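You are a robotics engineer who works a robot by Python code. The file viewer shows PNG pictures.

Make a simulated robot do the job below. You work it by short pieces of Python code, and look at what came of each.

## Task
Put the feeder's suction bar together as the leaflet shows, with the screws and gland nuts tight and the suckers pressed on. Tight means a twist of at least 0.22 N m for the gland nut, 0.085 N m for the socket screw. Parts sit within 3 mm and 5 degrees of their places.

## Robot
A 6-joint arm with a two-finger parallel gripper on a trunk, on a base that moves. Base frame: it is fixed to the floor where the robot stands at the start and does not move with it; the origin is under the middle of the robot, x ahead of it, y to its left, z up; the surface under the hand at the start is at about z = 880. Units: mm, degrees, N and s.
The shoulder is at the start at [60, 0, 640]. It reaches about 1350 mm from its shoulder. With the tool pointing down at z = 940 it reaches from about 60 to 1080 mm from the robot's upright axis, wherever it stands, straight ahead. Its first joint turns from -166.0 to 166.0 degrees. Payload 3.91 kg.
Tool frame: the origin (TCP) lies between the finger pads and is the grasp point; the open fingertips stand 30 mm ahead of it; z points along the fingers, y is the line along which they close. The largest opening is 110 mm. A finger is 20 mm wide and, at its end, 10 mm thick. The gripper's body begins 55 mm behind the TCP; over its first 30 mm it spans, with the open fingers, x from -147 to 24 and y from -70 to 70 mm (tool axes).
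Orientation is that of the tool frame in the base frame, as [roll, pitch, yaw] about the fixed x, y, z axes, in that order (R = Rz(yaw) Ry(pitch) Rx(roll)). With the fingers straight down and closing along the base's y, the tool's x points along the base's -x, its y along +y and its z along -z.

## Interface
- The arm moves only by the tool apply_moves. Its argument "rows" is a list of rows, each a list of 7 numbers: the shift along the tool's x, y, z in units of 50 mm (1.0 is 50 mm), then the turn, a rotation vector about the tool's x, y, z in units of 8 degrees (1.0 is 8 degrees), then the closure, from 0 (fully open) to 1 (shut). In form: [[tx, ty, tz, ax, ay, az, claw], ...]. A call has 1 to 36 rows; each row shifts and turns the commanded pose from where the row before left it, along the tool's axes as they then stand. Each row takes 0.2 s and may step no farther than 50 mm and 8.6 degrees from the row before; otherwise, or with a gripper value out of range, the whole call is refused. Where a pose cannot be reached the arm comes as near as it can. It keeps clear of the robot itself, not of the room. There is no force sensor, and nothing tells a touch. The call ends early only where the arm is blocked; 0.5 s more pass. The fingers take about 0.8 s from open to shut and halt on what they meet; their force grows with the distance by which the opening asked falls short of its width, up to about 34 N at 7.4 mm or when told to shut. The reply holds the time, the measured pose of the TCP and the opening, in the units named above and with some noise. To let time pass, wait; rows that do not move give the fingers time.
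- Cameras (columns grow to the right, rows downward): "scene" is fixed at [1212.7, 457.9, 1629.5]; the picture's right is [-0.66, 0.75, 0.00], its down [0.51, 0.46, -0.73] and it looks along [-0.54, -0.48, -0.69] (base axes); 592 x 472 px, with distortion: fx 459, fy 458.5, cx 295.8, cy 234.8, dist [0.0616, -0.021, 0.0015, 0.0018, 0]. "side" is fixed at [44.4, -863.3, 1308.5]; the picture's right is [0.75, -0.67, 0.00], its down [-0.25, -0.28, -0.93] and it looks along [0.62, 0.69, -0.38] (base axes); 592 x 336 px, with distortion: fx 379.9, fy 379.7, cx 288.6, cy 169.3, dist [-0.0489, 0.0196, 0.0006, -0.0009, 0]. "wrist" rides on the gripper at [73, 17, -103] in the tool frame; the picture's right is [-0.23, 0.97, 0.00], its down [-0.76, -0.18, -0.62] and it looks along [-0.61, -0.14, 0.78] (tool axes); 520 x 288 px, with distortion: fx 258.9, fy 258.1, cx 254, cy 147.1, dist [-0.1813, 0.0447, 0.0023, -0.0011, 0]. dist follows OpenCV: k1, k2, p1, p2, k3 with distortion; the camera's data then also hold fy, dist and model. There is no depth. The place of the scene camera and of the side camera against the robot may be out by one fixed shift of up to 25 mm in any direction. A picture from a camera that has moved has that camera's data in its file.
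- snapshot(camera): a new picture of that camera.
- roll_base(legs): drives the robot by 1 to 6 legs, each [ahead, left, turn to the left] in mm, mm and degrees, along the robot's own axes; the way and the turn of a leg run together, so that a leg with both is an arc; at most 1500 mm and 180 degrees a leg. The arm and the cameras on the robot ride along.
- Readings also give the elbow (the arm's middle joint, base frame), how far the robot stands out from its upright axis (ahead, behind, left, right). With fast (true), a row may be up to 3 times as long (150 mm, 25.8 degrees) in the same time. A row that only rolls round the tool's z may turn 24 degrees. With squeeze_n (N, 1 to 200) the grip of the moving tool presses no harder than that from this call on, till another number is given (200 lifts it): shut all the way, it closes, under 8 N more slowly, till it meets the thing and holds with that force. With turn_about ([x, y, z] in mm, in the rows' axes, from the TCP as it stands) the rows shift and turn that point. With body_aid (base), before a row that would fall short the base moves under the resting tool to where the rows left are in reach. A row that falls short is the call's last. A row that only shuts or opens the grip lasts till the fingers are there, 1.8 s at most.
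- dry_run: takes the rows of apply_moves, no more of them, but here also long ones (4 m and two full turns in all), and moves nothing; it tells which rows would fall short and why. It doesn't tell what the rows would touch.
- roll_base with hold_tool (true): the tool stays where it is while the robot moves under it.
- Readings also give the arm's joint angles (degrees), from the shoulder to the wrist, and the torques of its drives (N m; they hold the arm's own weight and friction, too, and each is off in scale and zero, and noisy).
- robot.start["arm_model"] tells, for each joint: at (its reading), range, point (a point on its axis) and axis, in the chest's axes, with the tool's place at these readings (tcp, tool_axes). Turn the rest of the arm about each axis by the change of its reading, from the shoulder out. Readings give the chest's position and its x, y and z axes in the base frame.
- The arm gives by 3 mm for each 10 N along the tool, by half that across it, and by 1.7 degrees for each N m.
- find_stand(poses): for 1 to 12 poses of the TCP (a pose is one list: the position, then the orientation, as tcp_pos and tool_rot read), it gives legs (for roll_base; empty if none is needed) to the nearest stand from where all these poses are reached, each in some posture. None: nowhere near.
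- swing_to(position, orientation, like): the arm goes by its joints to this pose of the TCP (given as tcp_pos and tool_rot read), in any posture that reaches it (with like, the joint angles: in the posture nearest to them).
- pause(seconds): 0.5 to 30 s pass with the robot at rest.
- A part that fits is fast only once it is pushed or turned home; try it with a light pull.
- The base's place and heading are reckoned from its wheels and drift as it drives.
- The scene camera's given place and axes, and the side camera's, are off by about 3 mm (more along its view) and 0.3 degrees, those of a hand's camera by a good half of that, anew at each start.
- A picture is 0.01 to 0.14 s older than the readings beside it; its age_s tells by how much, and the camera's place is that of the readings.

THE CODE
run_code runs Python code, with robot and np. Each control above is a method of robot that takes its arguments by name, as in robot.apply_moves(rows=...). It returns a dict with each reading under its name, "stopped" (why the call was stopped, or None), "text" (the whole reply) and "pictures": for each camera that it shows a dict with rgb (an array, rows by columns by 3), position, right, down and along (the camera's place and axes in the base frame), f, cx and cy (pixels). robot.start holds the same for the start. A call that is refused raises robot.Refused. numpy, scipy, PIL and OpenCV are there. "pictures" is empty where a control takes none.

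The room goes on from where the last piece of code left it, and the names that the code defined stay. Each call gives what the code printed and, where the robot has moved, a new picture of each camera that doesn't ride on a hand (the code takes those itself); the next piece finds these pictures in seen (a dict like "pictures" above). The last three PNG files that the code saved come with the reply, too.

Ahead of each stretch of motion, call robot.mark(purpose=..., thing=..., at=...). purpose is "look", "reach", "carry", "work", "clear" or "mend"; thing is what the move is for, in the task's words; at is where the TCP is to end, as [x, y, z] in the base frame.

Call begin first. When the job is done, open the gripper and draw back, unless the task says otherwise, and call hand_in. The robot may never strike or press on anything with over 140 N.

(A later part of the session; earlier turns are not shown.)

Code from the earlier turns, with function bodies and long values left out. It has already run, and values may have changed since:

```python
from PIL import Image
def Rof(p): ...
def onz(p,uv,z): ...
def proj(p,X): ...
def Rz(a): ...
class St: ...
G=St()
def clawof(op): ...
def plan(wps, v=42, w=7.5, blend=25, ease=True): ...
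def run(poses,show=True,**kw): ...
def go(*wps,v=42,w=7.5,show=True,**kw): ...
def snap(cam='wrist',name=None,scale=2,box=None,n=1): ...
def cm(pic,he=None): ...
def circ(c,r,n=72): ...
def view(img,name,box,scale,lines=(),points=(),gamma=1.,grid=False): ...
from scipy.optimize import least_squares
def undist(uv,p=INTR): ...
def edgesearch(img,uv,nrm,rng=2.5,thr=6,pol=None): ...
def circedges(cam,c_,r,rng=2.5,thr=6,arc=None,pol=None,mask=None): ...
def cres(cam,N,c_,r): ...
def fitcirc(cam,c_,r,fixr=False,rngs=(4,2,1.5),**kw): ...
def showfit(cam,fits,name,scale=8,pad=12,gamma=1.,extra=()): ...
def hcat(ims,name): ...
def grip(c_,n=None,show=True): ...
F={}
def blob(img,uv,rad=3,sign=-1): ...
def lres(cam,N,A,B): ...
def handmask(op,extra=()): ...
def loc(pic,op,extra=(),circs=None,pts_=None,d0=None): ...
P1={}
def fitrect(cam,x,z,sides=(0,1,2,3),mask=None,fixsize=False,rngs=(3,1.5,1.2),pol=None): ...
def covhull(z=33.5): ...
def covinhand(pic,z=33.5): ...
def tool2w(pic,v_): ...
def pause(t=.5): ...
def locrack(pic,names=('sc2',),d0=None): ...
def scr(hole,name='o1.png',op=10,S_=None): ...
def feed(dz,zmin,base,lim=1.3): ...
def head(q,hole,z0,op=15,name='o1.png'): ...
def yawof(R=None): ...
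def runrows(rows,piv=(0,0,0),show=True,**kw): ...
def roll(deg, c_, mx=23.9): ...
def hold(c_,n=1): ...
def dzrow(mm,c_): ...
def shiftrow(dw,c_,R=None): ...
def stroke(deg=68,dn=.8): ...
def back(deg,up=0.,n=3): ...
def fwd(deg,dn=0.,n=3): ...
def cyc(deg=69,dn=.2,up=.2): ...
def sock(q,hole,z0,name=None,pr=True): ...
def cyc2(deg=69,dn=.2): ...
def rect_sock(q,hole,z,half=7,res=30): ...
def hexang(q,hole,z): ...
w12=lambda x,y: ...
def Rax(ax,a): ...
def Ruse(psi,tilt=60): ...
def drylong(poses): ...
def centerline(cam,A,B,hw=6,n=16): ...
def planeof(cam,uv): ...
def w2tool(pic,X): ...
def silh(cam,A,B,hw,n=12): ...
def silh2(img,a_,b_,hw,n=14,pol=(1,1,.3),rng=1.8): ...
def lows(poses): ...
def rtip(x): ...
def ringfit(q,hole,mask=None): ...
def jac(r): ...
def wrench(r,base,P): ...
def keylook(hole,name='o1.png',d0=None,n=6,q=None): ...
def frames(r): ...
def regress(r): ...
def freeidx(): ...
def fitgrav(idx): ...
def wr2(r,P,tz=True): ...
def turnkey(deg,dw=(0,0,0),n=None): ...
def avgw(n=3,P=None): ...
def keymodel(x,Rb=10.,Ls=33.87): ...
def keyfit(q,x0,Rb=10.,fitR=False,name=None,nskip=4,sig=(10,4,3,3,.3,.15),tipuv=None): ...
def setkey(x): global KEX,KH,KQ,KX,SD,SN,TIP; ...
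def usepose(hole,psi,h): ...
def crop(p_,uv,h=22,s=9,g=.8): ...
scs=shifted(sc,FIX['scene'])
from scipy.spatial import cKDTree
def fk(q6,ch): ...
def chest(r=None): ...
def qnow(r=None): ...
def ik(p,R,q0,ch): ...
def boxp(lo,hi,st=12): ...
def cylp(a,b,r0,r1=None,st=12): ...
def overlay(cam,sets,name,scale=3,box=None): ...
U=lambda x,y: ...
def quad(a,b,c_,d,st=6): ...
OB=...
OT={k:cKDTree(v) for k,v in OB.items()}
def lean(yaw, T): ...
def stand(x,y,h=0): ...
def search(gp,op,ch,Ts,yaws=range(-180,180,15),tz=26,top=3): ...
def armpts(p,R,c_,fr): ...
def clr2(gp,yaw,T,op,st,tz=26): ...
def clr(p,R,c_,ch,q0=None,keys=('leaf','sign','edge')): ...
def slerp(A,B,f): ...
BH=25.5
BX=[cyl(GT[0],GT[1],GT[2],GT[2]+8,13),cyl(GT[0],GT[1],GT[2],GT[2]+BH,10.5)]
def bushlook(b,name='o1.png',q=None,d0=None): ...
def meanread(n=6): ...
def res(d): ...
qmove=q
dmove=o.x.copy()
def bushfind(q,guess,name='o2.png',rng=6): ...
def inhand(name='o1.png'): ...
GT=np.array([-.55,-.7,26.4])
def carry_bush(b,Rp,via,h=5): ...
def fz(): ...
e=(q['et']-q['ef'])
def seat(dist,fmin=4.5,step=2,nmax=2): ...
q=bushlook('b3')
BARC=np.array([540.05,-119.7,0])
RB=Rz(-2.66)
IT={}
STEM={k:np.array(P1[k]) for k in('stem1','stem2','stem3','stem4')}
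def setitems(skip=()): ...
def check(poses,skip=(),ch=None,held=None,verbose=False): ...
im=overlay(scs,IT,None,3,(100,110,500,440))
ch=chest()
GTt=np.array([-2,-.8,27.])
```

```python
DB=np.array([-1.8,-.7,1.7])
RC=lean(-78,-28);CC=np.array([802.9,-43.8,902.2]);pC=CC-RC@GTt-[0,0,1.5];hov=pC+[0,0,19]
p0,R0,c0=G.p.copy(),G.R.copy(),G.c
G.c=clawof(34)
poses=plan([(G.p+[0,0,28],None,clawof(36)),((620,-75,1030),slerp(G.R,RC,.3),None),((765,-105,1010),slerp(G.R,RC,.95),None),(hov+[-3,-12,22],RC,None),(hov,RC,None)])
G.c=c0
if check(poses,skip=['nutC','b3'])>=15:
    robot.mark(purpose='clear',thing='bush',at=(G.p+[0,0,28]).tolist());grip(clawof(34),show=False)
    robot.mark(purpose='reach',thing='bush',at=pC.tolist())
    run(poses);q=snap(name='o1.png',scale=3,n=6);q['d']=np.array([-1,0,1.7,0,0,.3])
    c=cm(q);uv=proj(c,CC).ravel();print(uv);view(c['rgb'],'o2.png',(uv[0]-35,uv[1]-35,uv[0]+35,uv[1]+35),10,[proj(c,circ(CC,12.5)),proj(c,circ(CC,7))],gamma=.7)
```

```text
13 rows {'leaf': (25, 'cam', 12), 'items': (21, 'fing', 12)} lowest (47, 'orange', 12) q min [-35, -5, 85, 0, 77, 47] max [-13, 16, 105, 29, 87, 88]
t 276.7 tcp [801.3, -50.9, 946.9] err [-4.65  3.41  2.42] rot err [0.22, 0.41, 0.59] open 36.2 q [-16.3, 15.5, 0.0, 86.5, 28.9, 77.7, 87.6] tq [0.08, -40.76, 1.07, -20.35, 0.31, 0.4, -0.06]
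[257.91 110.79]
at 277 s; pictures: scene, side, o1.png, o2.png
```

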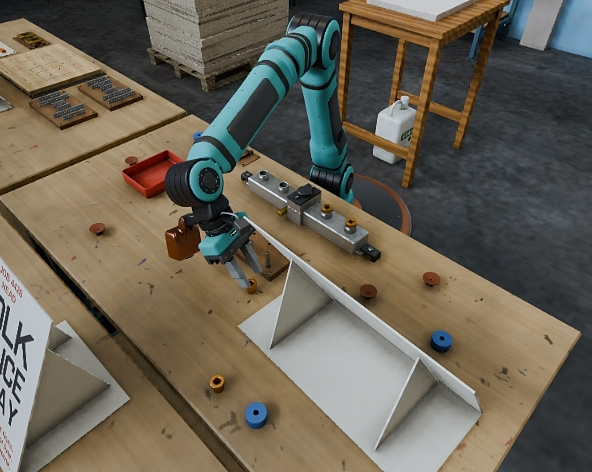

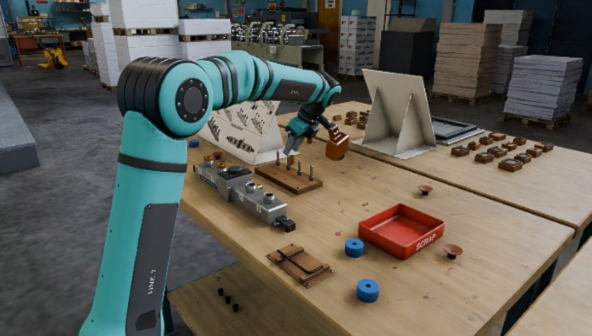

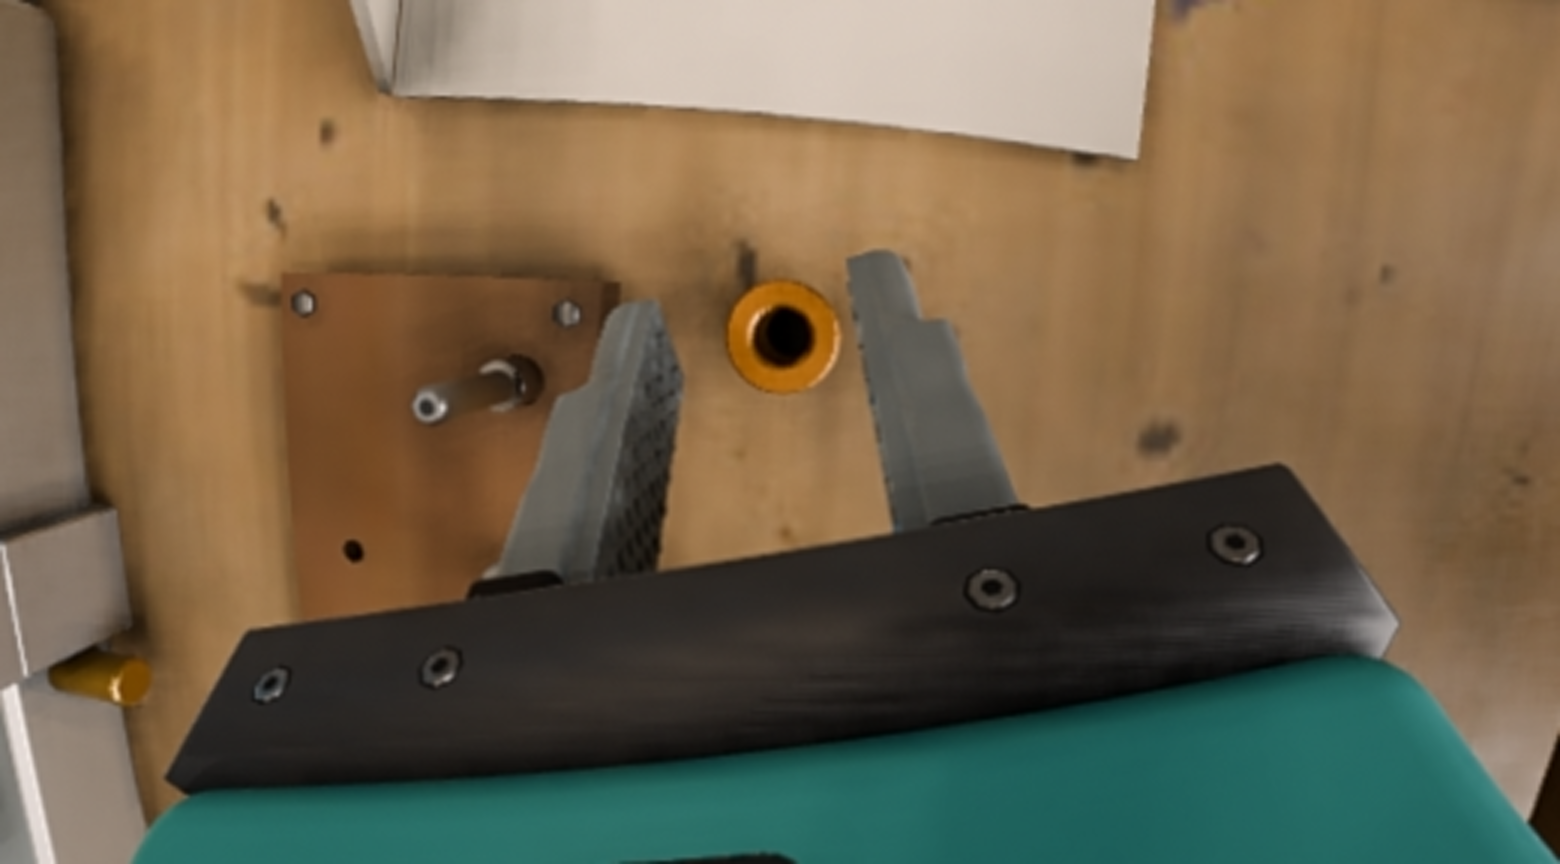

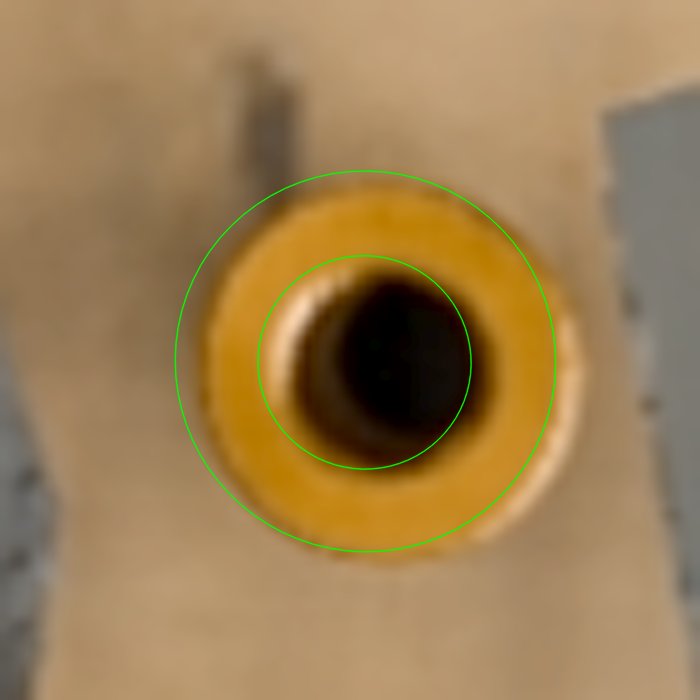

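```python
g=onz(c,U(784,337),902.2);fo=fitcirc(c,g,12.4,pol=(-.5,0,1),rngs=(3,2,1.5));fi=fitcirc(c,g,6.9,pol=(1,1,1),rngs=(2,1.5));print(fo['c'],fo['r'],fi['c'],fi['r'])
qC=q
ctr=(fo['c']+fi['c'])/2;GT=GTt.copy();pg=ctr-G.R@GT-q['d'][:3];print(pg-G.p)
if np.abs((pg-G.p)[:2]).max()<4:
    go((pg,None,clawof(33)));print(fz());grip(1,25);print(fz())
    q1=snap(n=4);q1['d']=q['d'].copy();c=cm(q1);top=tool2w(q1,GT)
    fo=fitcirc(c,top,12.4,pol=(-.5,0,1),rngs=(3,2,1.5));fi=fitcirc(c,top,6.9,pol=(1,1,1),rngs=(3,2,1.5));print(w2tool(q1,fo['c']),w2tool(q1,fi['c']));showfit(c,[fo,fi],'o1.png',10,20,.7)
```

```text
[803.86 -44.28 902.2 ] 12.283729578071092 [804.8  -44.61 902.2 ] 6.8221476838579145
[  2.43  -0.64 -19.2 ]
t 277.4 tcp [802.3, -53.8, 927.9] err [-6.08  1.15  2.62] rot err [0.12, 0.39, 0.49] open 33.0 q [-16.1, 16.0, 0.0, 87.9, 29.1, 76.2, 86.6] tq [-0.81, -40.82, 0.54, -20.96, 0.15, 0.4, 0.01]
[-0.11  0.04 -0.23  0.04]
t 278.8 tcp [802.1, -53.9, 928.1] err [-6.28  1.05  2.82] rot err [0.26, 0.24, 0.49] open 24.1 q [-16.1, 15.8, 0.0, 88.0, 29.2, 75.9, 86.4] tq [-0.78, -40.26, 0.74, -20.93, 0.09, 0.52, 0.06]
[ 0.41  0.35 -0.06  0.09]
[-0.63 -0.97 27.73] [-1.02 -0.29 27.52]
  c [803.78 -42.98 902.2 ] r 12.33 rms 0.44 n 97
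  c [804.54 -43.26 902.2 ] r 6.95 rms 0.18 n 55
at 279 s; pictures: scene, side, o1.png
```

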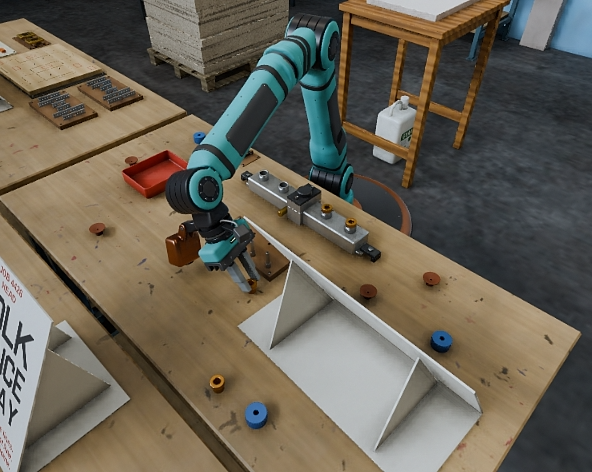

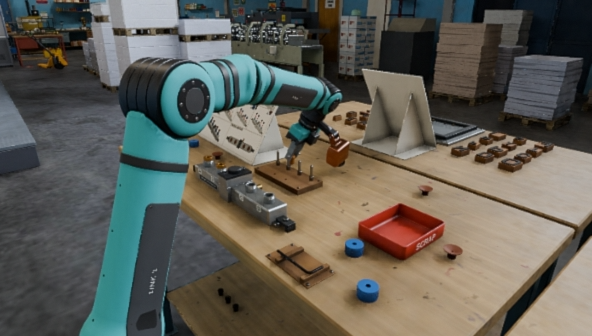

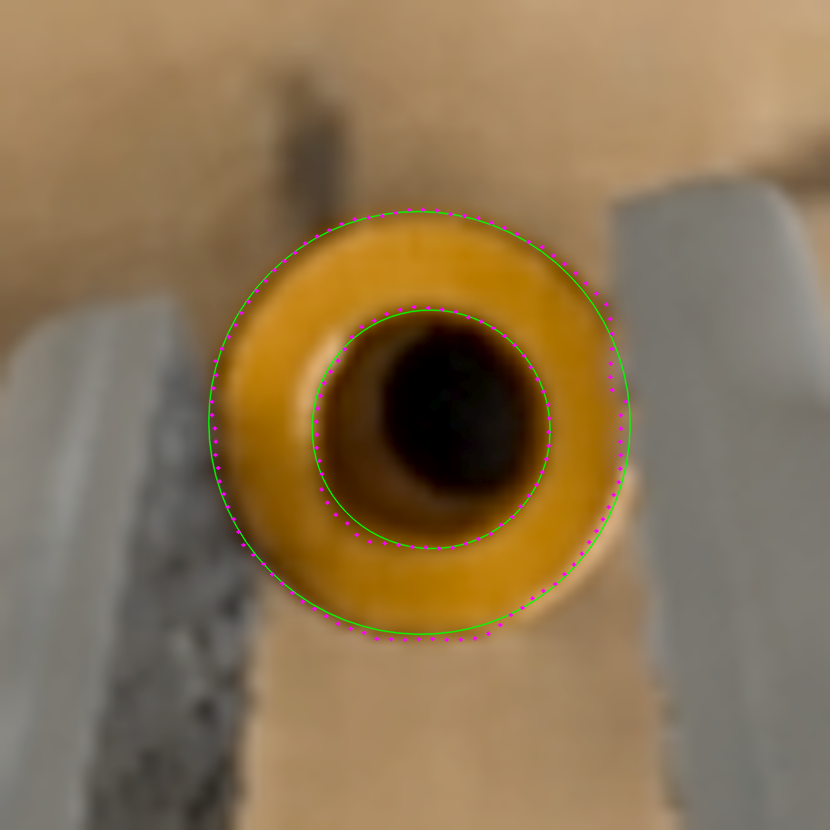

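```python
GT=np.array([-.8,-.7,27.6]);LM=['b1','b2','u3','u4','b1f','b2f','b3f','b4f','r1','r2','db','dt']
Rp=lean(-40,-28);B=F['b2']['c'];ph=B+[0,0,5+BH]-Rp@GT-DB
def heldbush(R): return GT+cylp((0,0,0),(0,0,-BH),11,st=8)@R
poses=plan([(G.p+[0,-4,22],None,None),(G.p+[-12,-50,78],None,None),(ph+[25,10,28],Rp,None),(ph+[0,0,8],Rp,None),(ph,Rp,None)])
check([(ph-[0,0,23],Rp,clawof(34))],skip=['nutC','b2'])
if check(poses,skip=['nutC','b2'],held=heldbush(G.R))>=14:
    robot.mark(purpose='carry',thing='bush',at=(ph-[0,0,22]).tolist());IT.pop('nutC')
    r=run(poses);print(fz());q=snap(name='o1.png',scale=3,n=5)
```

```text
1 rows {'items': (13, 'fing', 0)} lowest (68, 'orange', 0) q min [-10, -6, 110, 21, 94, 48] max [-10, -6, 110, 21, 94, 48]
10 rows {'leaf': (29, 'cam', 0), 'items': (36, 'fing', 9), 'held': (20, '', 3)} lowest (51, 'orange', 0) q min [-15, -6, 85, 21, 78, 49] max [-10, 16, 108, 29, 98, 87]
t 281.3 tcp [545.0, -198.0, 989.5] err [-3.47  0.04  1.7 ] rot err [0.05, 0.48, 0.44] open 24.1 q [-10.6, -6.3, 0.0, 107.7, 21.5, 97.3, 49.4] tq [-0.59, -16.89, 1.01, -20.18, 0.06, 0.77, -0.07]
[ 0.19  0.22 -0.33 -0.03]
at 281 s; pictures: scene, side, o1.png
```

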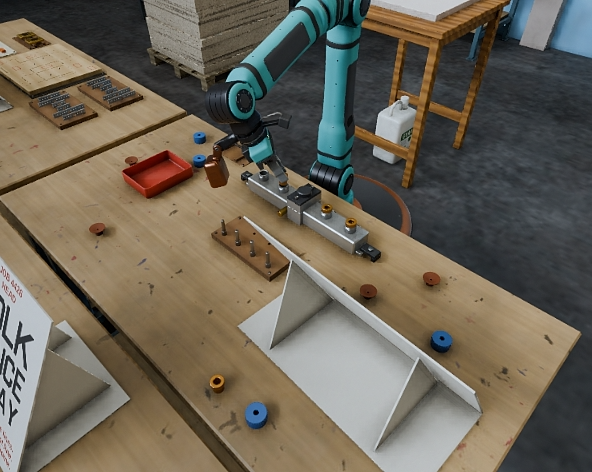

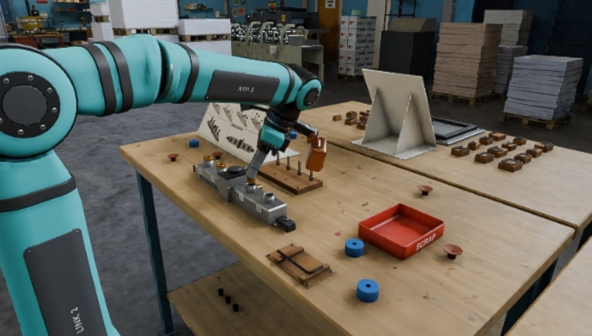

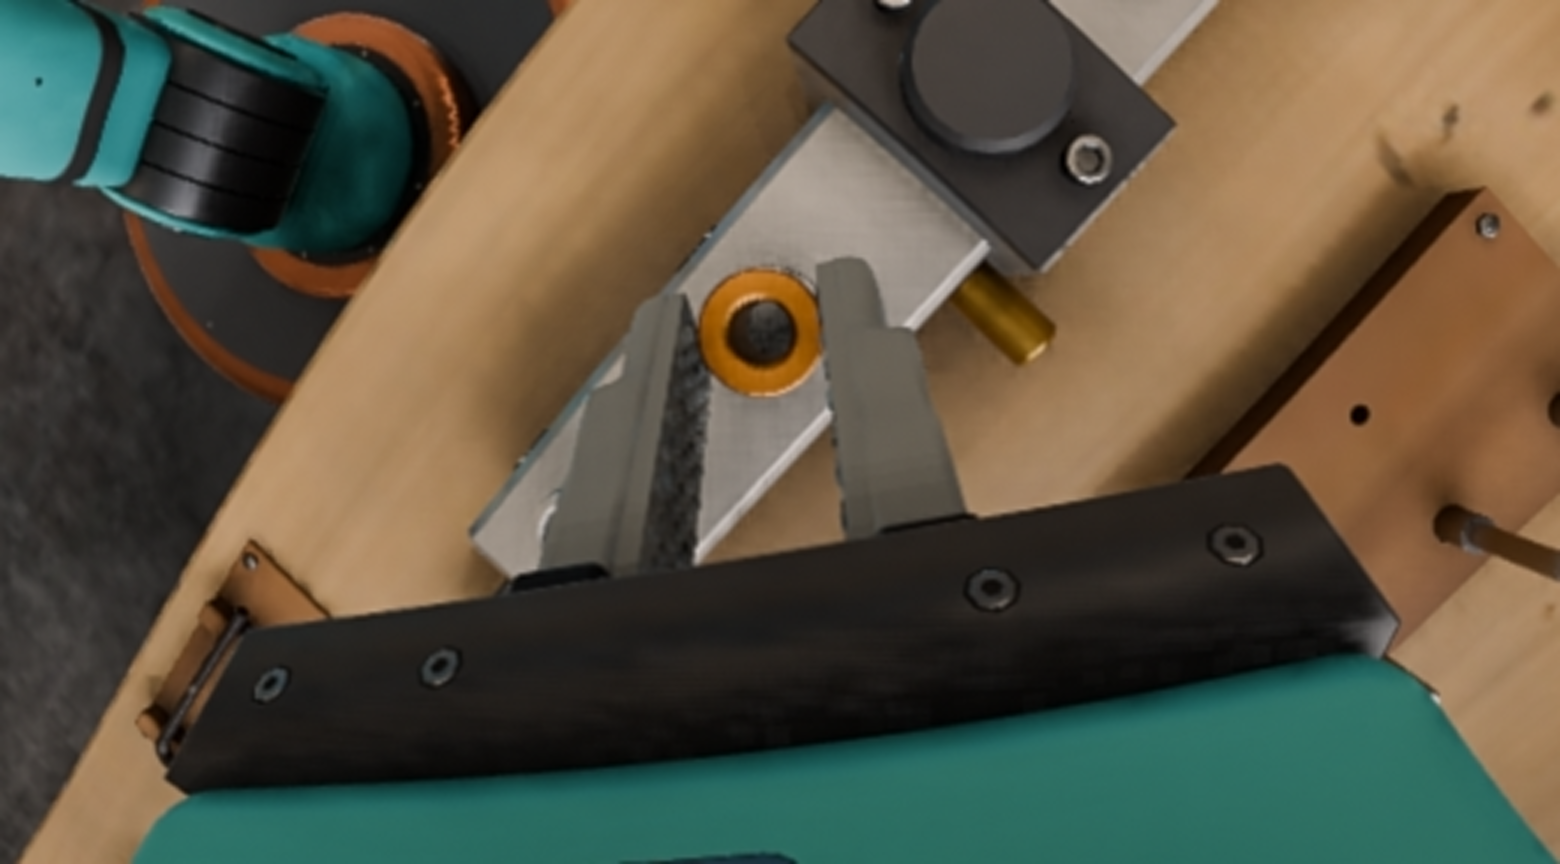

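```python
ub=np.array([np.sin(np.radians(2.66)),np.cos(np.radians(2.66)),0]);nb=np.array([ub[1],-ub[0],0])
def barpt(s,o,z): return BARC+ub*s+nb*o+[0,0,z]
def linedges(c,A,B,mk,rng=2.5,pol=None,n=30,thr=5):
    X=np.linspace(A,B,n);uv=proj(c,X);tg=np.gradient(uv,axis=0);tg/=np.linalg.norm(tg,axis=1)[:,None];nr=np.c_[tg[:,1],-tg[:,0]]
    e,ok=edgesearch(c['rgb'],uv,nr,rng,thr,pol);ok&=mk(e);return e[ok]
# calibrate bar edges and plate edges in earlier, well placed pictures
for pid in(104,108,112,113,114):
    p_=G.pics[pid]
    if pid==104: loc(p_,24,BX,circs=['b3','b2f','b3f','b4f','r1','r2','db','dt'],pts_=[])
    c=cm(p_);mk=handmask(110*(1-p_['cmd'][2]) if p_['cmd'][2]<1 else 24,BX);out=[]
    for nm,A,B in[('far',barpt(30,21,917.4),barpt(170,21,917.4)),('near',barpt(30,-21,917.4),barpt(170,-21,917.4))]:
        e=linedges(c,A,B,mk,4);X=np.array([onz(c,u,917.4) for u in e]);o_=(X-BARC)@nb;out.append((nm,len(e),np.round(np.percentile(o_,[20,50,80]),2).tolist()))
    print(pid,out)
ax=G.R.T@[0,0,-1];BXt=[GT+cylp((0,0,0),(0,0,-BH),13,st=8)@G.R]
loc(q,24,BXt,circs=['r2','db','dt'],pts_=[],d0=[*DB,-.2,.1,.35]);c=cm(q)
L_=[proj(c,circ(F[k]['c'],F[k]['r'])) for k in('r2','db','dt','b2','b2f','b2o','b1o')]+[proj(c,np.linspace(barpt(-180,o_,917.4),barpt(-22,o_,917.4),20)[list(range(20))+list(range(18,0,-1))]) for o_ in(-21,21)]
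view(c['rgb'],'o1.png',(150,0,400,200),6,L_,[proj(c,F['rh1']['c'])],.7);print(proj(c,F['rh1']['c']),blob(q['rgb'],U(1359,414),3,-1))
```

```text
loc 104 d [-1.43 -0.67 -1.38 -0.26  0.17  0.3 ] tcp [548.94  25.98 988.07] cost 237.7 ['b3', 'b2f', 'b3f', 'b4f', 'r1', 'r2', 'db', 'dt']
104 [('far', 3, [18.26, 19.37, 19.48]), ('near', 6, [-24.12, -21.93, -21.35])]
108 [('far', 6, [24.62, 24.81, 24.84]), ('near', 8, [-24.28, -23.11, -21.81])]
112 [('far', 7, [19.12, 19.52, 23.5]), ('near', 5, [-21.88, -21.74, -21.68])]
113 [('far', 8, [19.12, 21.76, 23.74]), ('near', 8, [-22.65, -21.92, -21.68])]
114 [('far', 6, [19.25, 19.29, 23.33]), ('near', 7, [-22.29, -21.88, -21.32])]
loc 118 d [-0.66  0.73 -0.99 -0.05  0.09  0.07] tcp [ 547.81 -197.31  986.81] cost 45.5 ['r2', 'db', 'dt']
[414.77 177.92] [452.74 137.84]
at 281 s; pictures: o1.png
```

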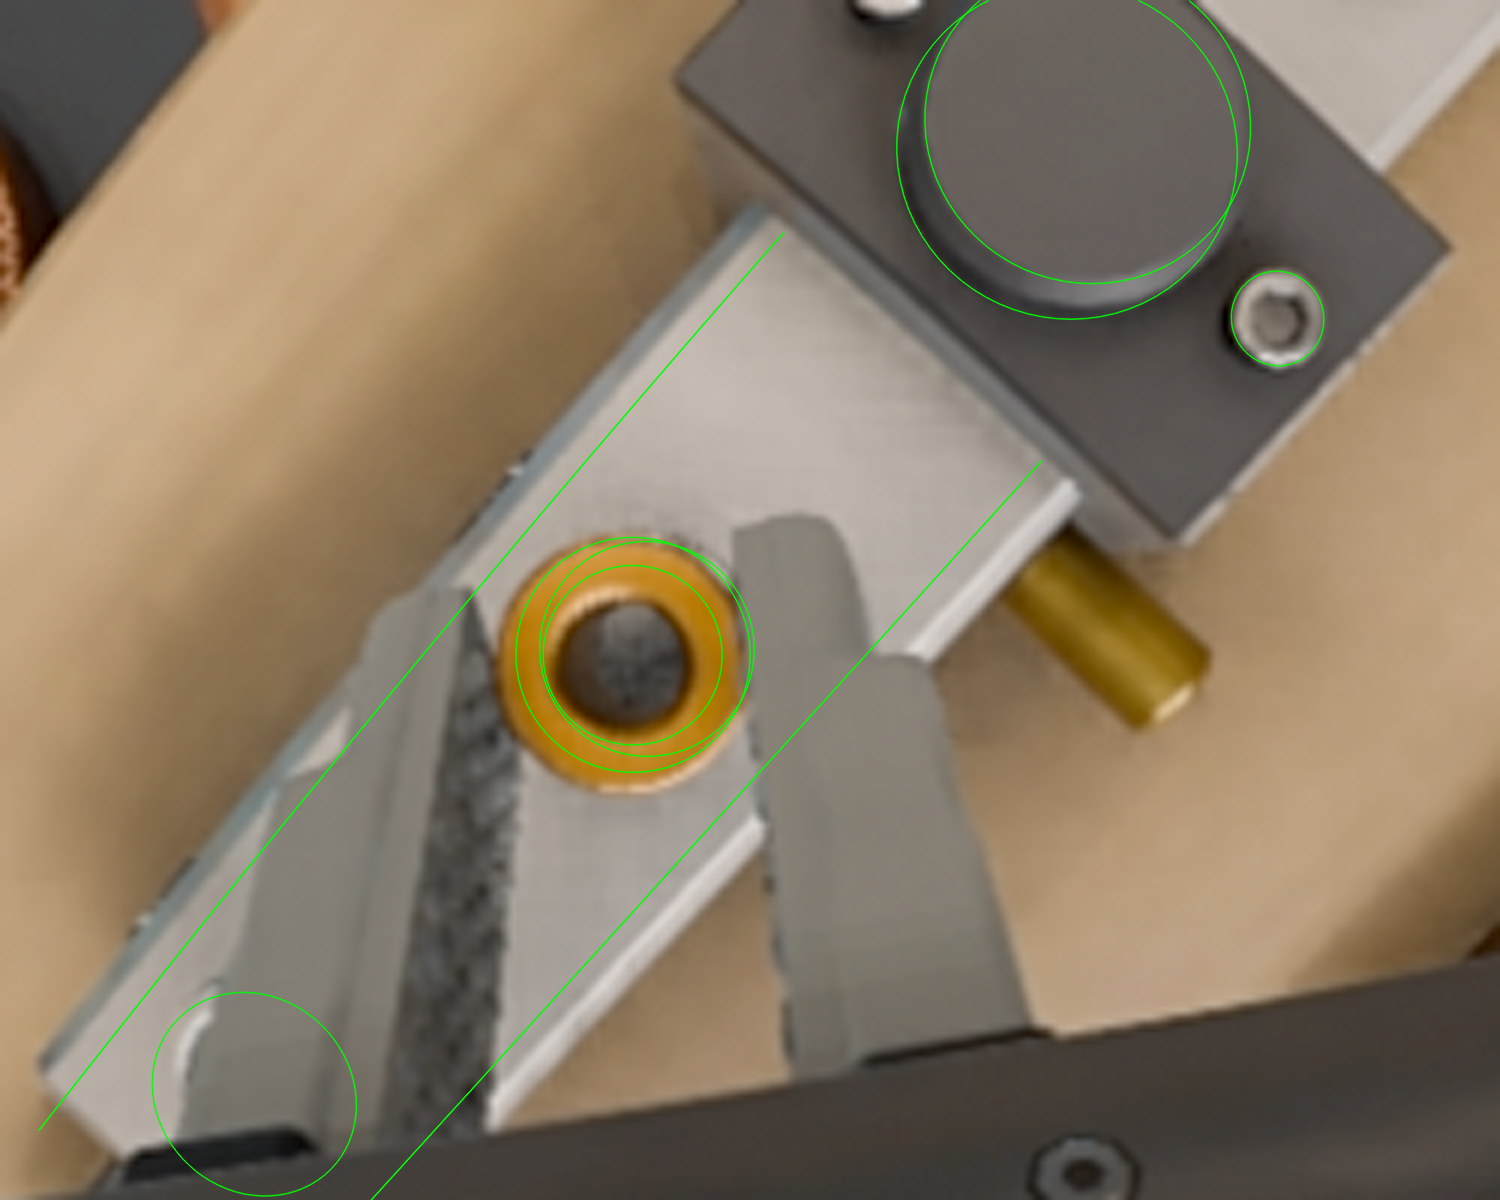

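```python
def lineoff(c,mk,A,B,z,axis,rng=2,pol=None):
    e=linedges(c,A,B,mk,rng,pol);X=np.array([onz(c,u,z) for u in e]).reshape(-1,3);return e,(X-BARC)@axis
# survey of edges in well placed pictures
for pid in(104,108,112,114,118):
    p_=G.pics[pid];c=cm(p_);mk=handmask(38 if pid==108 else 24,BXt if pid==118 else BX);out=[]
    s0,s1=(-175,-30) if pid==118 else (30,175)
    for nm,A,B,z,axs in[('far sil',barpt(s0,27,915),barpt(s1,27,915),915,nb),('near sil',barpt(s0,-27,915),barpt(s1,-27,915),915,nb),('far top',barpt(s0,24.5,917.4),barpt(s1,24.5,917.4),917.4,nb),('near top',barpt(s0,-24.5,917.4),barpt(s1,-24.5,917.4),917.4,nb),
        ('pl-',barpt(-22,-30,944),barpt(-22,30,944),944,ub),('pl+',barpt(22,-30,944),barpt(22,30,944),944,ub),('end',barpt(np.sign(s0)*176,-20,917.4),barpt(np.sign(s0)*176,20,917.4),917.4,ub)]:
        e,o_=lineoff(c,mk,A,B,z,axs,2 if 'ar' in nm else 5)
        if len(e)>3: out.append((nm,len(e),np.round(np.percentile(o_,[20,50,80]),1).tolist()))
    print(pid,out)
for pid in(108,):
    c=cm(G.pics[pid]);print([ (k,proj(c,F[k]['c']).ravel()) for k in('rh1','rh2')],blob(c['rgb'],U(398,538),2.5,-1))
cq=cm(dict(qmove,d=dmove));cC=cm(qC)
print('rh2 now',proj(cm(q),F['rh2']['c']).ravel())
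```

```text
104 [('far sil', 16, [26.4, 26.5, 26.6]), ('near sil', 24, [-28.4, -28.4, -28.3]), ('far top', 16, [25.0, 25.1, 25.3]), ('near top', 30, [-25.0, -24.7, -24.3]), ('pl-', 19, [-25.6, -24.6, -23.6]), ('pl+', 30, [19.9, 24.6, 25.4]), ('end', 30, [175.6, 175.7, 176.0])]
108 [('far sil', 20, [25.9, 26.2, 26.5]), ('near sil', 25, [-28.5, -28.4, -28.3]), ('far top', 20, [24.8, 25.0, 25.3]), ('near top', 30, [-25.0, -24.9, -24.5]), ('pl-', 25, [-25.5, -24.1, -23.2]), ('pl+', 30, [20.2, 20.7, 24.7]), ('end', 28, [175.6, 175.6, 175.7])]
112 [('far sil', 17, [26.2, 26.4, 26.6]), ('near sil', 21, [-28.2, -28.1, -28.1]), ('far top', 17, [24.8, 25.0, 25.1]), ('near top', 26, [-25.6, -24.5, -24.4]), ('pl-', 30, [-24.9, -23.4, -22.4]), ('pl+', 16, [21.6, 24.2, 24.3]), ('end', 30, [175.0, 177.0, 177.2])]
114 [('far sil', 16, [26.1, 26.3, 26.5]), ('near sil', 22, [-28.1, -28.1, -28.0]), ('far top', 16, [24.7, 25.0, 25.2]), ('near top', 28, [-24.9, -24.4, -24.2]), ('pl-', 30, [-25.2, -23.2, -22.2]), ('pl+', 17, [21.3, 21.9, 24.8]), ('end', 30, [174.9, 176.8, 176.9])]
118 [('far sil', 12, [27.2, 27.3, 27.8]), ('near sil', 17, [-27.5, -27.1, -27.0]), ('far top', 11, [23.7, 23.8, 24.4]), ('near top', 18, [-24.5, -23.9, -23.7]), ('pl-', 29, [-23.1, -22.8, -22.5]), ('pl+', 15, [21.1, 21.2, 21.3]), ('end', 7, [-174.6, -174.5, -173.4])]
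[('rh1', array([133.01, 179.24])), ('rh2', array([168.88, 177.66]))] [132.36 178.99]
rh2 now [453.26 137.97]
at 281 s; pictures: none, as the robot has not moved
```

```python
def loc2(q,op,extra,circs,lines=(),pts={},d0=None,sp=(2,2,.8),sr=.2,dprior=None):
    mk=handmask(op,extra);dp=np.array(d0 if dprior is None else dprior,float);q['d']=np.array(d0,float)
    for it in range(3):
        cam=cm(q);ob=[]
        for n in circs:
            uv=proj(cam,circ(F[n]['c'],F[n]['r'],24));v=(F[n]['c']-cam['position'])@Rof(cam);vis=mk(uv)&(uv[:,0]>2)&(uv[:,0]<517)&(uv[:,1]>2)&(uv[:,1]<285)
            if vis.mean()<.45 or v[2]<0 or np.hypot(v[0],v[1])>1.6*v[2]: continue
            e=circedges(cam,F[n]['c'],F[n]['r'],(3.5,2,1.5)[it],pol=F[n].get('pol',(1,1,1)),arc=F[n].get('arc'),mask=mk)
            if len(e)>5: ob.append(('c',n,undist(e),e))
        for A,B in lines:
            e=linedges(cam,A,B,mk,(2,1.5,1.2)[it])
            if len(e)>5: ob.append(('l',(A,B),undist(e),e))
        for n,rad in pts.items():
            uv=proj(cam,F[n]['c']).ravel()
            if 6<uv[0]<513 and 6<uv[1]<281 and mk(uv[None])[0]: e=np.array([blob(q['rgb'],uv,rad,-1)]);ob.append(('p',n,None,e))
        def res(d_):
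            c_=cm(dict(q,d=d_));out=[]
            for ty,n,N,e in ob:
                r_=cres(c_,N,F[n]['c'],F[n]['r']) if ty=='c' else lres(c_,N,*n) if ty=='l' else (proj(c_,F[n]['c'])-e).ravel()
                out.append(np.sign(r_)*np.sqrt(np.log1p((r_/.5)**2))*.5/.3*np.sqrt(min(1,(10 if ty=='c' else 4)/len(r_))))
            return np.concatenate(out+[(d_-dp)/[*sp,sr,sr,sr]])
        o=least_squares(res,q['d']);q['d']=o.x
    G.lastd=q['d'].copy();print('loc2',q['id'],'d',q['d'],'tcp',q['cmd'][0]+q['d'][:3],'cost %.0f'%(2*o.cost),[n if ty!='l' else 'L' for ty,n,_,_ in ob]);return ob
LINES=[(barpt(-172,27.3,915),barpt(-28,27.3,915)),(barpt(-172,-27.2,915),barpt(-28,-27.2,915)),(barpt(21.25,-30,944),barpt(21.25,30,944))]
def tiltlook(b,q=None,d0=None,name='o1.png',lines=None):
    q=q or snap(n=5);BXt=[GT+cylp((0,0,0),(0,0,-BH),13,st=8)@q['cmd'][1]]
    ob=loc2(q,24,BXt,[l for l in LM if not l.startswith(b)],LINES if lines is None else lines,{'rh1':3,'rh2':3},G.lastd if d0 is None else d0,dprior=[*DB[:2],.6,-.25,.15,.3]);c=cm(q)
    top=tool2w(q,GT);fo=fitcirc(c,top,12.35,pol=(-.5,0,1),rngs=(2.5,2,1.5),mask=handmask(26));fi=fitcirc(c,top,6.95,pol=(1,1,1),rngs=(2.5,2,1.5))
    t=(fo['c']+fi['c'])/2;print('outer',w2tool(q,fo['c']),'%.2f'%fo['r'],'bore',w2tool(q,fi['c']),'top-boss',t-F[b]['c']);q['et']=t-F[b]['c']
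    if name:
        uv=proj(c,top).ravel();box=(uv[0]-32,uv[1]-32,uv[0]+32,uv[1]+32);L_=[proj(c,circ(f['c'],f['r'])) for f in(fi,fo,F[b],F[b+'o'])]
        hcat([view(c['rgb'],None,box,10,L_,[fi['e'],fo['e']],.7),view(c['rgb'],None,box,10,gamma=.6)],name)
    return q
q=tiltlook('b2',q,q['d'])
```

```text
loc2 118 d [-0.54  0.69 -0.47 -0.13  0.11  0.16] tcp [ 547.93 -197.35  987.33] cost 57 ['r2', 'db', 'dt', 'L', 'L', 'L', 'rh2']
outer [-0.62 -0.68 27.7 ] 12.15 bore [-1.19 -0.31 27.39] top-boss [ 1.42  1.39 28.33]
at 281 s; pictures: o1.png
```

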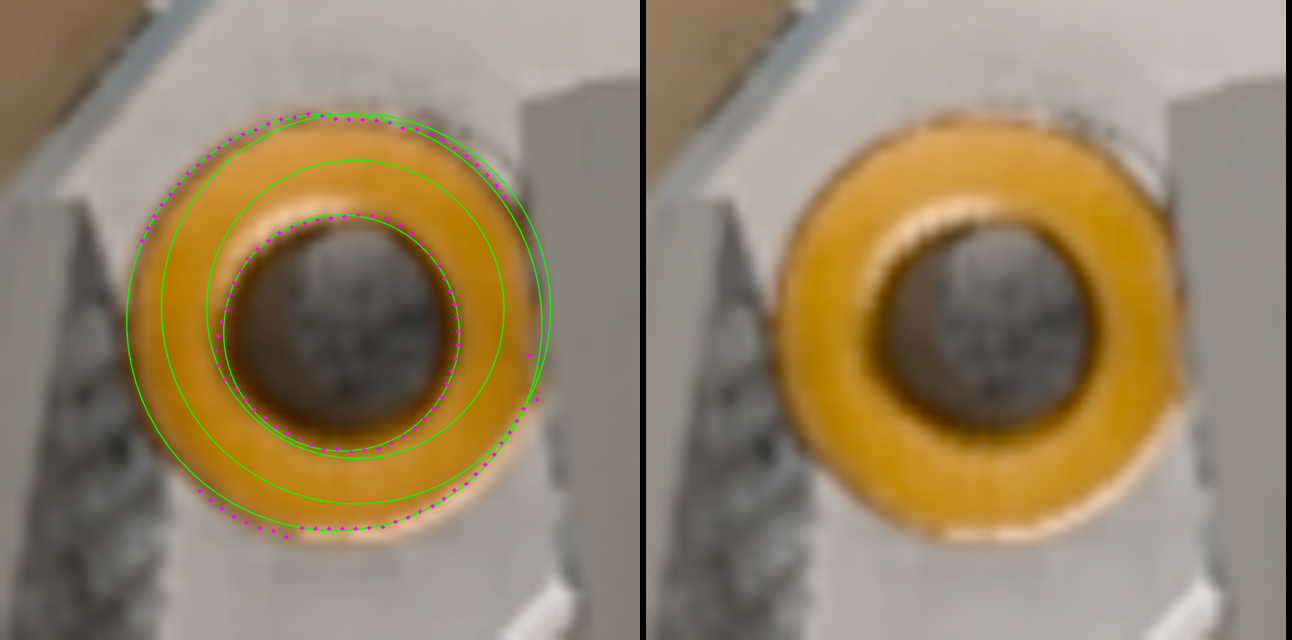

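```python
go((G.p+[-1.3,-1.3,-1.2],None,None));q=tiltlook('b2',name=None);e=q['et']
if np.hypot(*e[:2])<1.2:
    go((G.p+[-.7*e[0],-.7*e[1],-(e[2]-BH)-2.5],None,None));w_=fz();print(w_);q=tiltlook('b2')
```

```text
t 281.9 tcp [544.3, -200.5, 988.3] err [-2.87 -1.16  1.7 ] rot err [0.12, 0.42, 0.39] open 24.1 q [-10.4, -6.5, 0.0, 107.9, 21.4, 97.2, 49.2] tq [-0.14, -16.33, 0.04, -20.43, 0.07, 0.76, 0.0]
loc2 119 d [-0.96  0.17 -0.14 -0.12  0.08  0.12] tcp [ 546.2  -199.17  986.46] cost 62 ['r2', 'db', 'dt', 'L', 'L', 'L', 'rh2']
outer [-0.61 -0.68 27.7 ] 12.15 bore [-1.21 -0.28 27.38] top-boss [-0.27 -0.42 27.46]
t 282.4 tcp [543.6, -199.0, 984.2] err [-3.76  0.05  2.06] rot err [0.05, 0.48, 0.44] open 24.1 q [-10.4, -6.3, 0.0, 108.2, 21.4, 96.8, 49.0] tq [-0.55, -17.69, 0.57, -20.18, 0.09, 0.72, -0.05]
[ 0.06  0.18 -0.62 -0.01]
loc2 120 d [-0.03  0.12 -0.09 -0.07  0.1   0.13] tcp [ 547.33 -198.92  982.05] cost 62 ['r2', 'db', 'dt', 'L', 'L', 'L', 'rh2']
outer [-0.61 -0.64 27.7 ] 12.15 bore [-1.2  -0.29 27.38] top-boss [ 0.84 -0.14 23.06]
at 282 s; pictures: scene, side, o1.png
```

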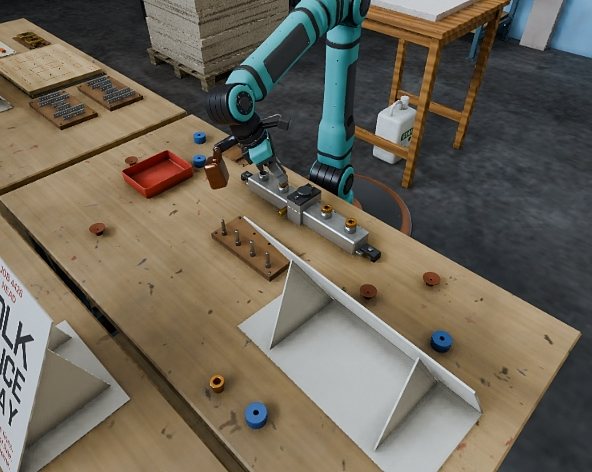

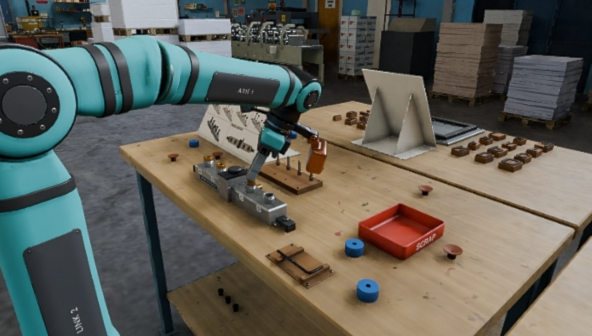

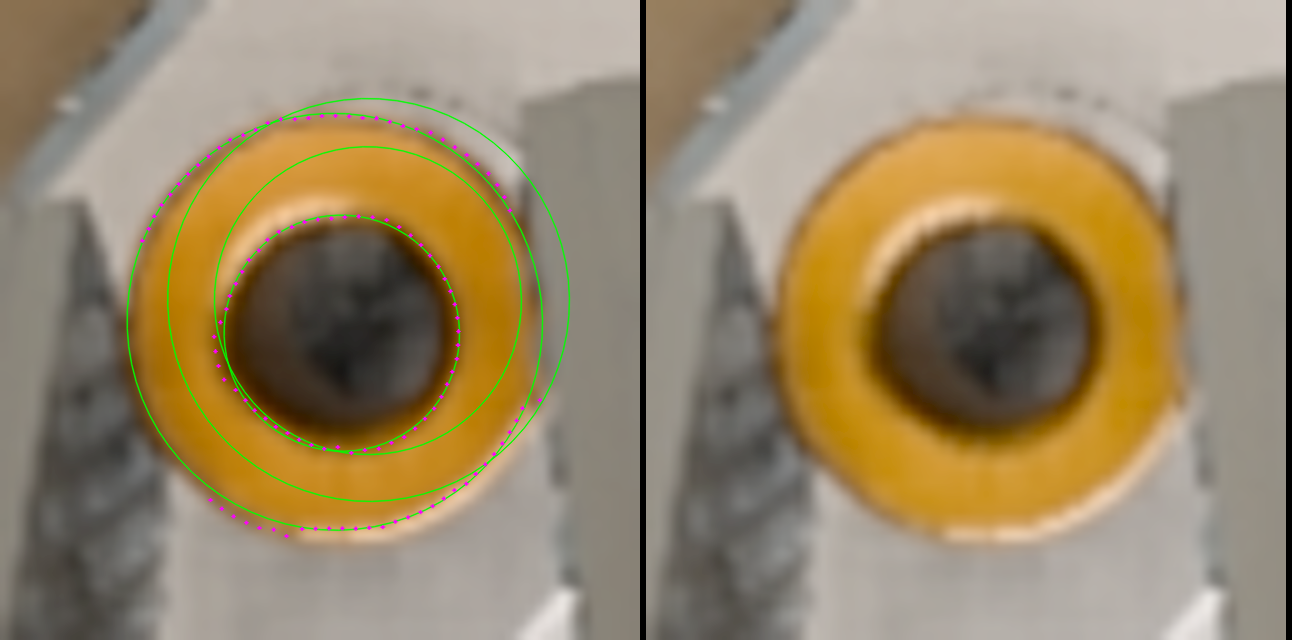

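```python
robot.mark(purpose='work',thing='bush',at=(G.p-[0,0,17]).tolist())
go((G.p+[-.4,0,-4],None,None));w_=fz();print(w_)
if w_[2]<2.5: seat(12,fmin=3,step=1.5)
q=tiltlook('b2')
```

```text
t 283.0 tcp [544.0, -199.3, 980.6] err [-2.96 -0.25  2.46] rot err [0.05, 0.61, 0.59] open 24.1 q [-10.5, -6.3, 0.0, 108.7, 21.4, 96.4, 48.9] tq [-0.71, -16.48, 0.57, -20.12, 0.08, 0.72, -0.08]
[ 0.02 -0.03 -0.06 -0.05]
t 284.0 tcp [543.7, -198.2, 969.0] err [-3.26  0.85  2.86] rot err [0.25, 0.44, 0.55] open 24.2 q [-10.4, -6.2, 0.0, 109.8, 21.5, 95.2, 48.3] tq [1.25, -16.3, 0.86, -18.85, -0.73, 0.87, -0.09]
[ 0.52  3.29  1.55 -0.06]
t 284.2 tcp [543.7, -198.2, 969.0] err [-3.26  0.85  4.36] rot err [0.32, 0.38, 0.5] open 24.2 q [-10.4, -6.2, 0.0, 109.8, 21.5, 95.2, 48.3] tq [0.07, -14.65, 0.72, -18.7, -0.63, 0.84, 0.0]
[0.83 2.37 2.61 0.02]
t 284.6 tcp [543.6, -199.4, 967.0] err [-3.36 -0.35  3.86] rot err [0.39, 0.33, 0.45] open 24.2 q [-10.4, -6.2, 0.0, 109.9, 21.6, 95.0, 48.2] tq [1.55, -14.94, 0.69, -16.49, -1.17, 1.0, 0.05]
[2.33 4.22 5.35 0.08]
loc2 121 d [-0.14  0.62  2.22  0.25  0.03  0.14] tcp [ 546.82 -198.42  965.36] cost 67 ['r2', 'db', 'dt', 'L', 'L', 'L', 'rh2']
outer [-0.58 -0.67 27.72] 12.18 bore [-1.21 -0.27 27.38] top-boss [0.35 0.51 6.4 ]
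at 285 s; pictures: scene, side, o1.png
```

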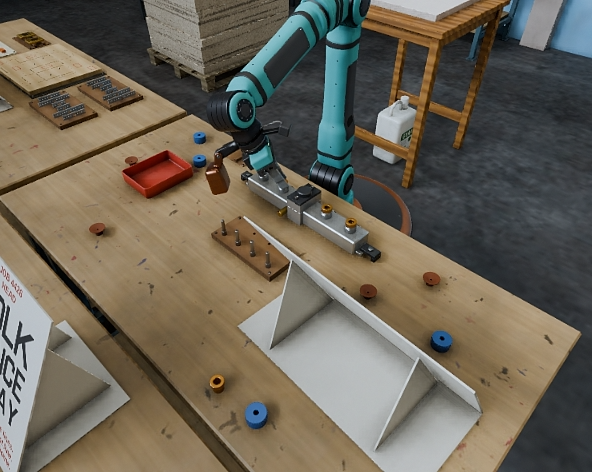

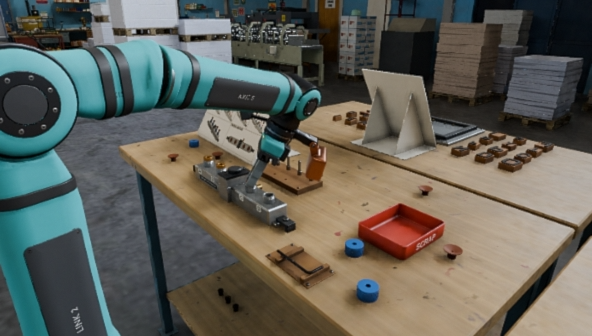

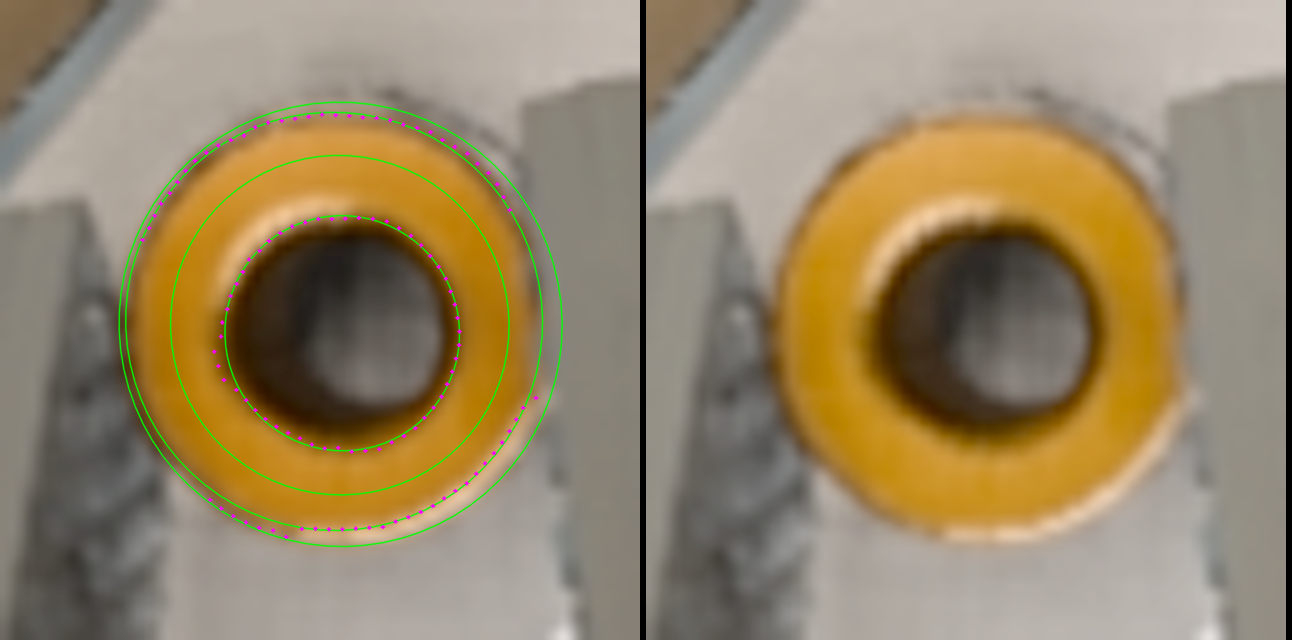

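```python
ch=chest();CD=np.array([998.6,72.4,902.2]);setitems(['nutD'])
for T in(-25,-28,-31):
    for yaw in(-120,-110,-100,-90):
        R_=lean(yaw,T);p=CD-R_@GTt
        a=clr(p,R_,clawof(36),ch,None,('leaf','sign','edge','items'));b=clr(p+[0,0,18],R_,clawof(36),ch,None,('leaf','edge'));print(T,yaw,a['D'],a['low'],b['D'],np.round(a['q']).astype(int))
```

```text
-25 -120 {'leaf': (17, 'fore'), 'sign': (119, 'body'), 'edge': (58, 'upper'), 'items': (49, 'fing')} (39, 'orange') {'leaf': (15, 'fore'), 'edge': (57, 'upper')} [-22  34  60  17  67 138]
-25 -110 {'leaf': (27, 'fore'), 'sign': (111, 'body'), 'edge': (47, 'upper'), 'items': (53, 'fing')} (39, 'orange') {'leaf': (25, 'fore'), 'edge': (46, 'upper')} [-21  35  58  20  71 127]
-25 -100 {'leaf': (35, 'fore'), 'sign': (106, 'body'), 'edge': (34, 'upper'), 'items': (57, 'fing')} (39, 'orange') {'leaf': (34, 'fore'), 'edge': (33, 'upper')} [-21  37  55  22  76 117]
-25 -90 {'leaf': (41, 'fore'), 'sign': (85, 'orange'), 'edge': (19, 'upper'), 'items': (61, 'fing')} (39, 'orange') {'leaf': (39, 'fore'), 'edge': (17, 'upper')} [-20  39  51  24  81 108]
-28 -120 {'leaf': (23, 'fore'), 'sign': (118, 'body'), 'edge': (63, 'upper'), 'items': (49, 'fing')} (30, 'orange') {'leaf': (21, 'fore'), 'edge': (63, 'upper')} [-21  33  62  19  63 136]
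-28 -110 {'leaf': (35, 'fore'), 'sign': (109, 'body'), 'edge': (52, 'upper'), 'items': (53, 'fing')} (30, 'orange') {'leaf': (33, 'fore'), 'edge': (52, 'upper')} [-21  34  60  23  68 125]
-28 -100 {'leaf': (44, 'fore'), 'sign': (103, 'body'), 'edge': (39, 'upper'), 'items': (57, 'fing')} (30, 'orange') {'leaf': (42, 'fore'), 'edge': (38, 'upper')} [-20  36  56  25  74 116]
-28 -90 {'leaf': (51, 'fore'), 'sign': (82, 'orange'), 'edge': (22, 'upper'), 'items': (61, 'fing')} (30, 'orange') {'leaf': (48, 'fore'), 'edge': (21, 'upper')} [-20  39  52  27  80 107]
-31 -120 {'leaf': (31, 'fore'), 'sign': (116, 'body'), 'edge': (69, 'upper'), 'items': (49, 'fing')} (21, 'orange') {'leaf': (28, 'fore'), 'edge': (69, 'upper')} [-21  32  65  22  60 134]
-31 -110 {'leaf': (43, 'fore'), 'sign': (106, 'body'), 'edge': (57, 'upper'), 'items': (53, 'fing')} (21, 'orange') {'leaf': (41, 'fore'), 'edge': (57, 'upper')} [-20  34  62  26  66 123]
-31 -100 {'leaf': (53, 'fore'), 'sign': (100, 'body'), 'edge': (43, 'upper'), 'items': (57, 'fing')} (21, 'orange') {'leaf': (51, 'fore'), 'edge': (42, 'upper')} [-19  36  58  28  72 114]
-31 -90 {'leaf': (60, 'fore'), 'sign': (79, 'orange'), 'edge': (25, 'upper'), 'items': (61, 'fing')} (21, 'orange') {'leaf': (57, 'fore'), 'edge': (24, 'upper')} [-19  38  54  30  78 105]
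at 285 s; pictures: none, as the robot has not moved
```

```python
RD_=lean(-102,-28);pD=CD-RD_@GTt-[0,0,1.5];hov=pD+[0,0,19]
c0=G.c;G.c=clawof(34)
up=plan([(G.p+[3,-2,32],None,clawof(36))])
sv=(G.p.copy(),G.R.copy());G.p,G.R,G.c=up[-1]
poses=plan([((640,-205,1020),slerp(G.R,RD_,.2),None),((900,-130,1005),slerp(G.R,RD_,.95),None),(hov+[-8,-60,30],RD_,None),(hov+[0,-6,10],RD_,None),(hov,RD_,None)])
G.p,G.R=sv;G.c=c0
if check(up+poses,skip=['nutD','b2'])>=18:
    robot.mark(purpose='clear',thing='bush',at=up[-1][0].tolist());grip(clawof(34),show=False);qrel=snap(n=3)
    robot.mark(purpose='reach',thing='bush',at=pD.tolist())
    run(up+poses);q=snap(name='o1.png',scale=3,n=6);q['d']=np.array([-1,0,1.5,0,0,.3])
    c=cm(q);uv=proj(c,CD).ravel();print(uv);hcat([view(c['rgb'],None,(uv[0]-35,uv[1]-35,uv[0]+35,uv[1]+35),10,[proj(c,circ(CD,12.5)),proj(c,circ(CD,7))],gamma=.7),view(qrel['rgb'],None,(218,75,288,145),10,gamma=.7)],'o2.png')
```

```text
17 rows {'leaf': (41, 'fore', 16), 'sign': (109, 'body', 14), 'edge': (41, 'upper', 16), 'items': (32, 'fing', 0)} lowest (47, 'orange', 16) q min [-20, -6, 55, 21, 74, 49] max [-7, 36, 107, 28, 98, 118]
t 289.7 tcp [991.5, 66.6, 947.1] err [-5.61  5.04  2.62] rot err [-0.24, 0.32, 0.64] open 36.2 q [-20.6, 35.1, 0.0, 56.0, 24.3, 74.6, 118.5] tq [-0.18, -59.52, 1.12, -20.9, 0.16, 0.19, -0.04]
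[257.76 110.18]
at 290 s; pictures: scene, side, o1.png, o2.png
```

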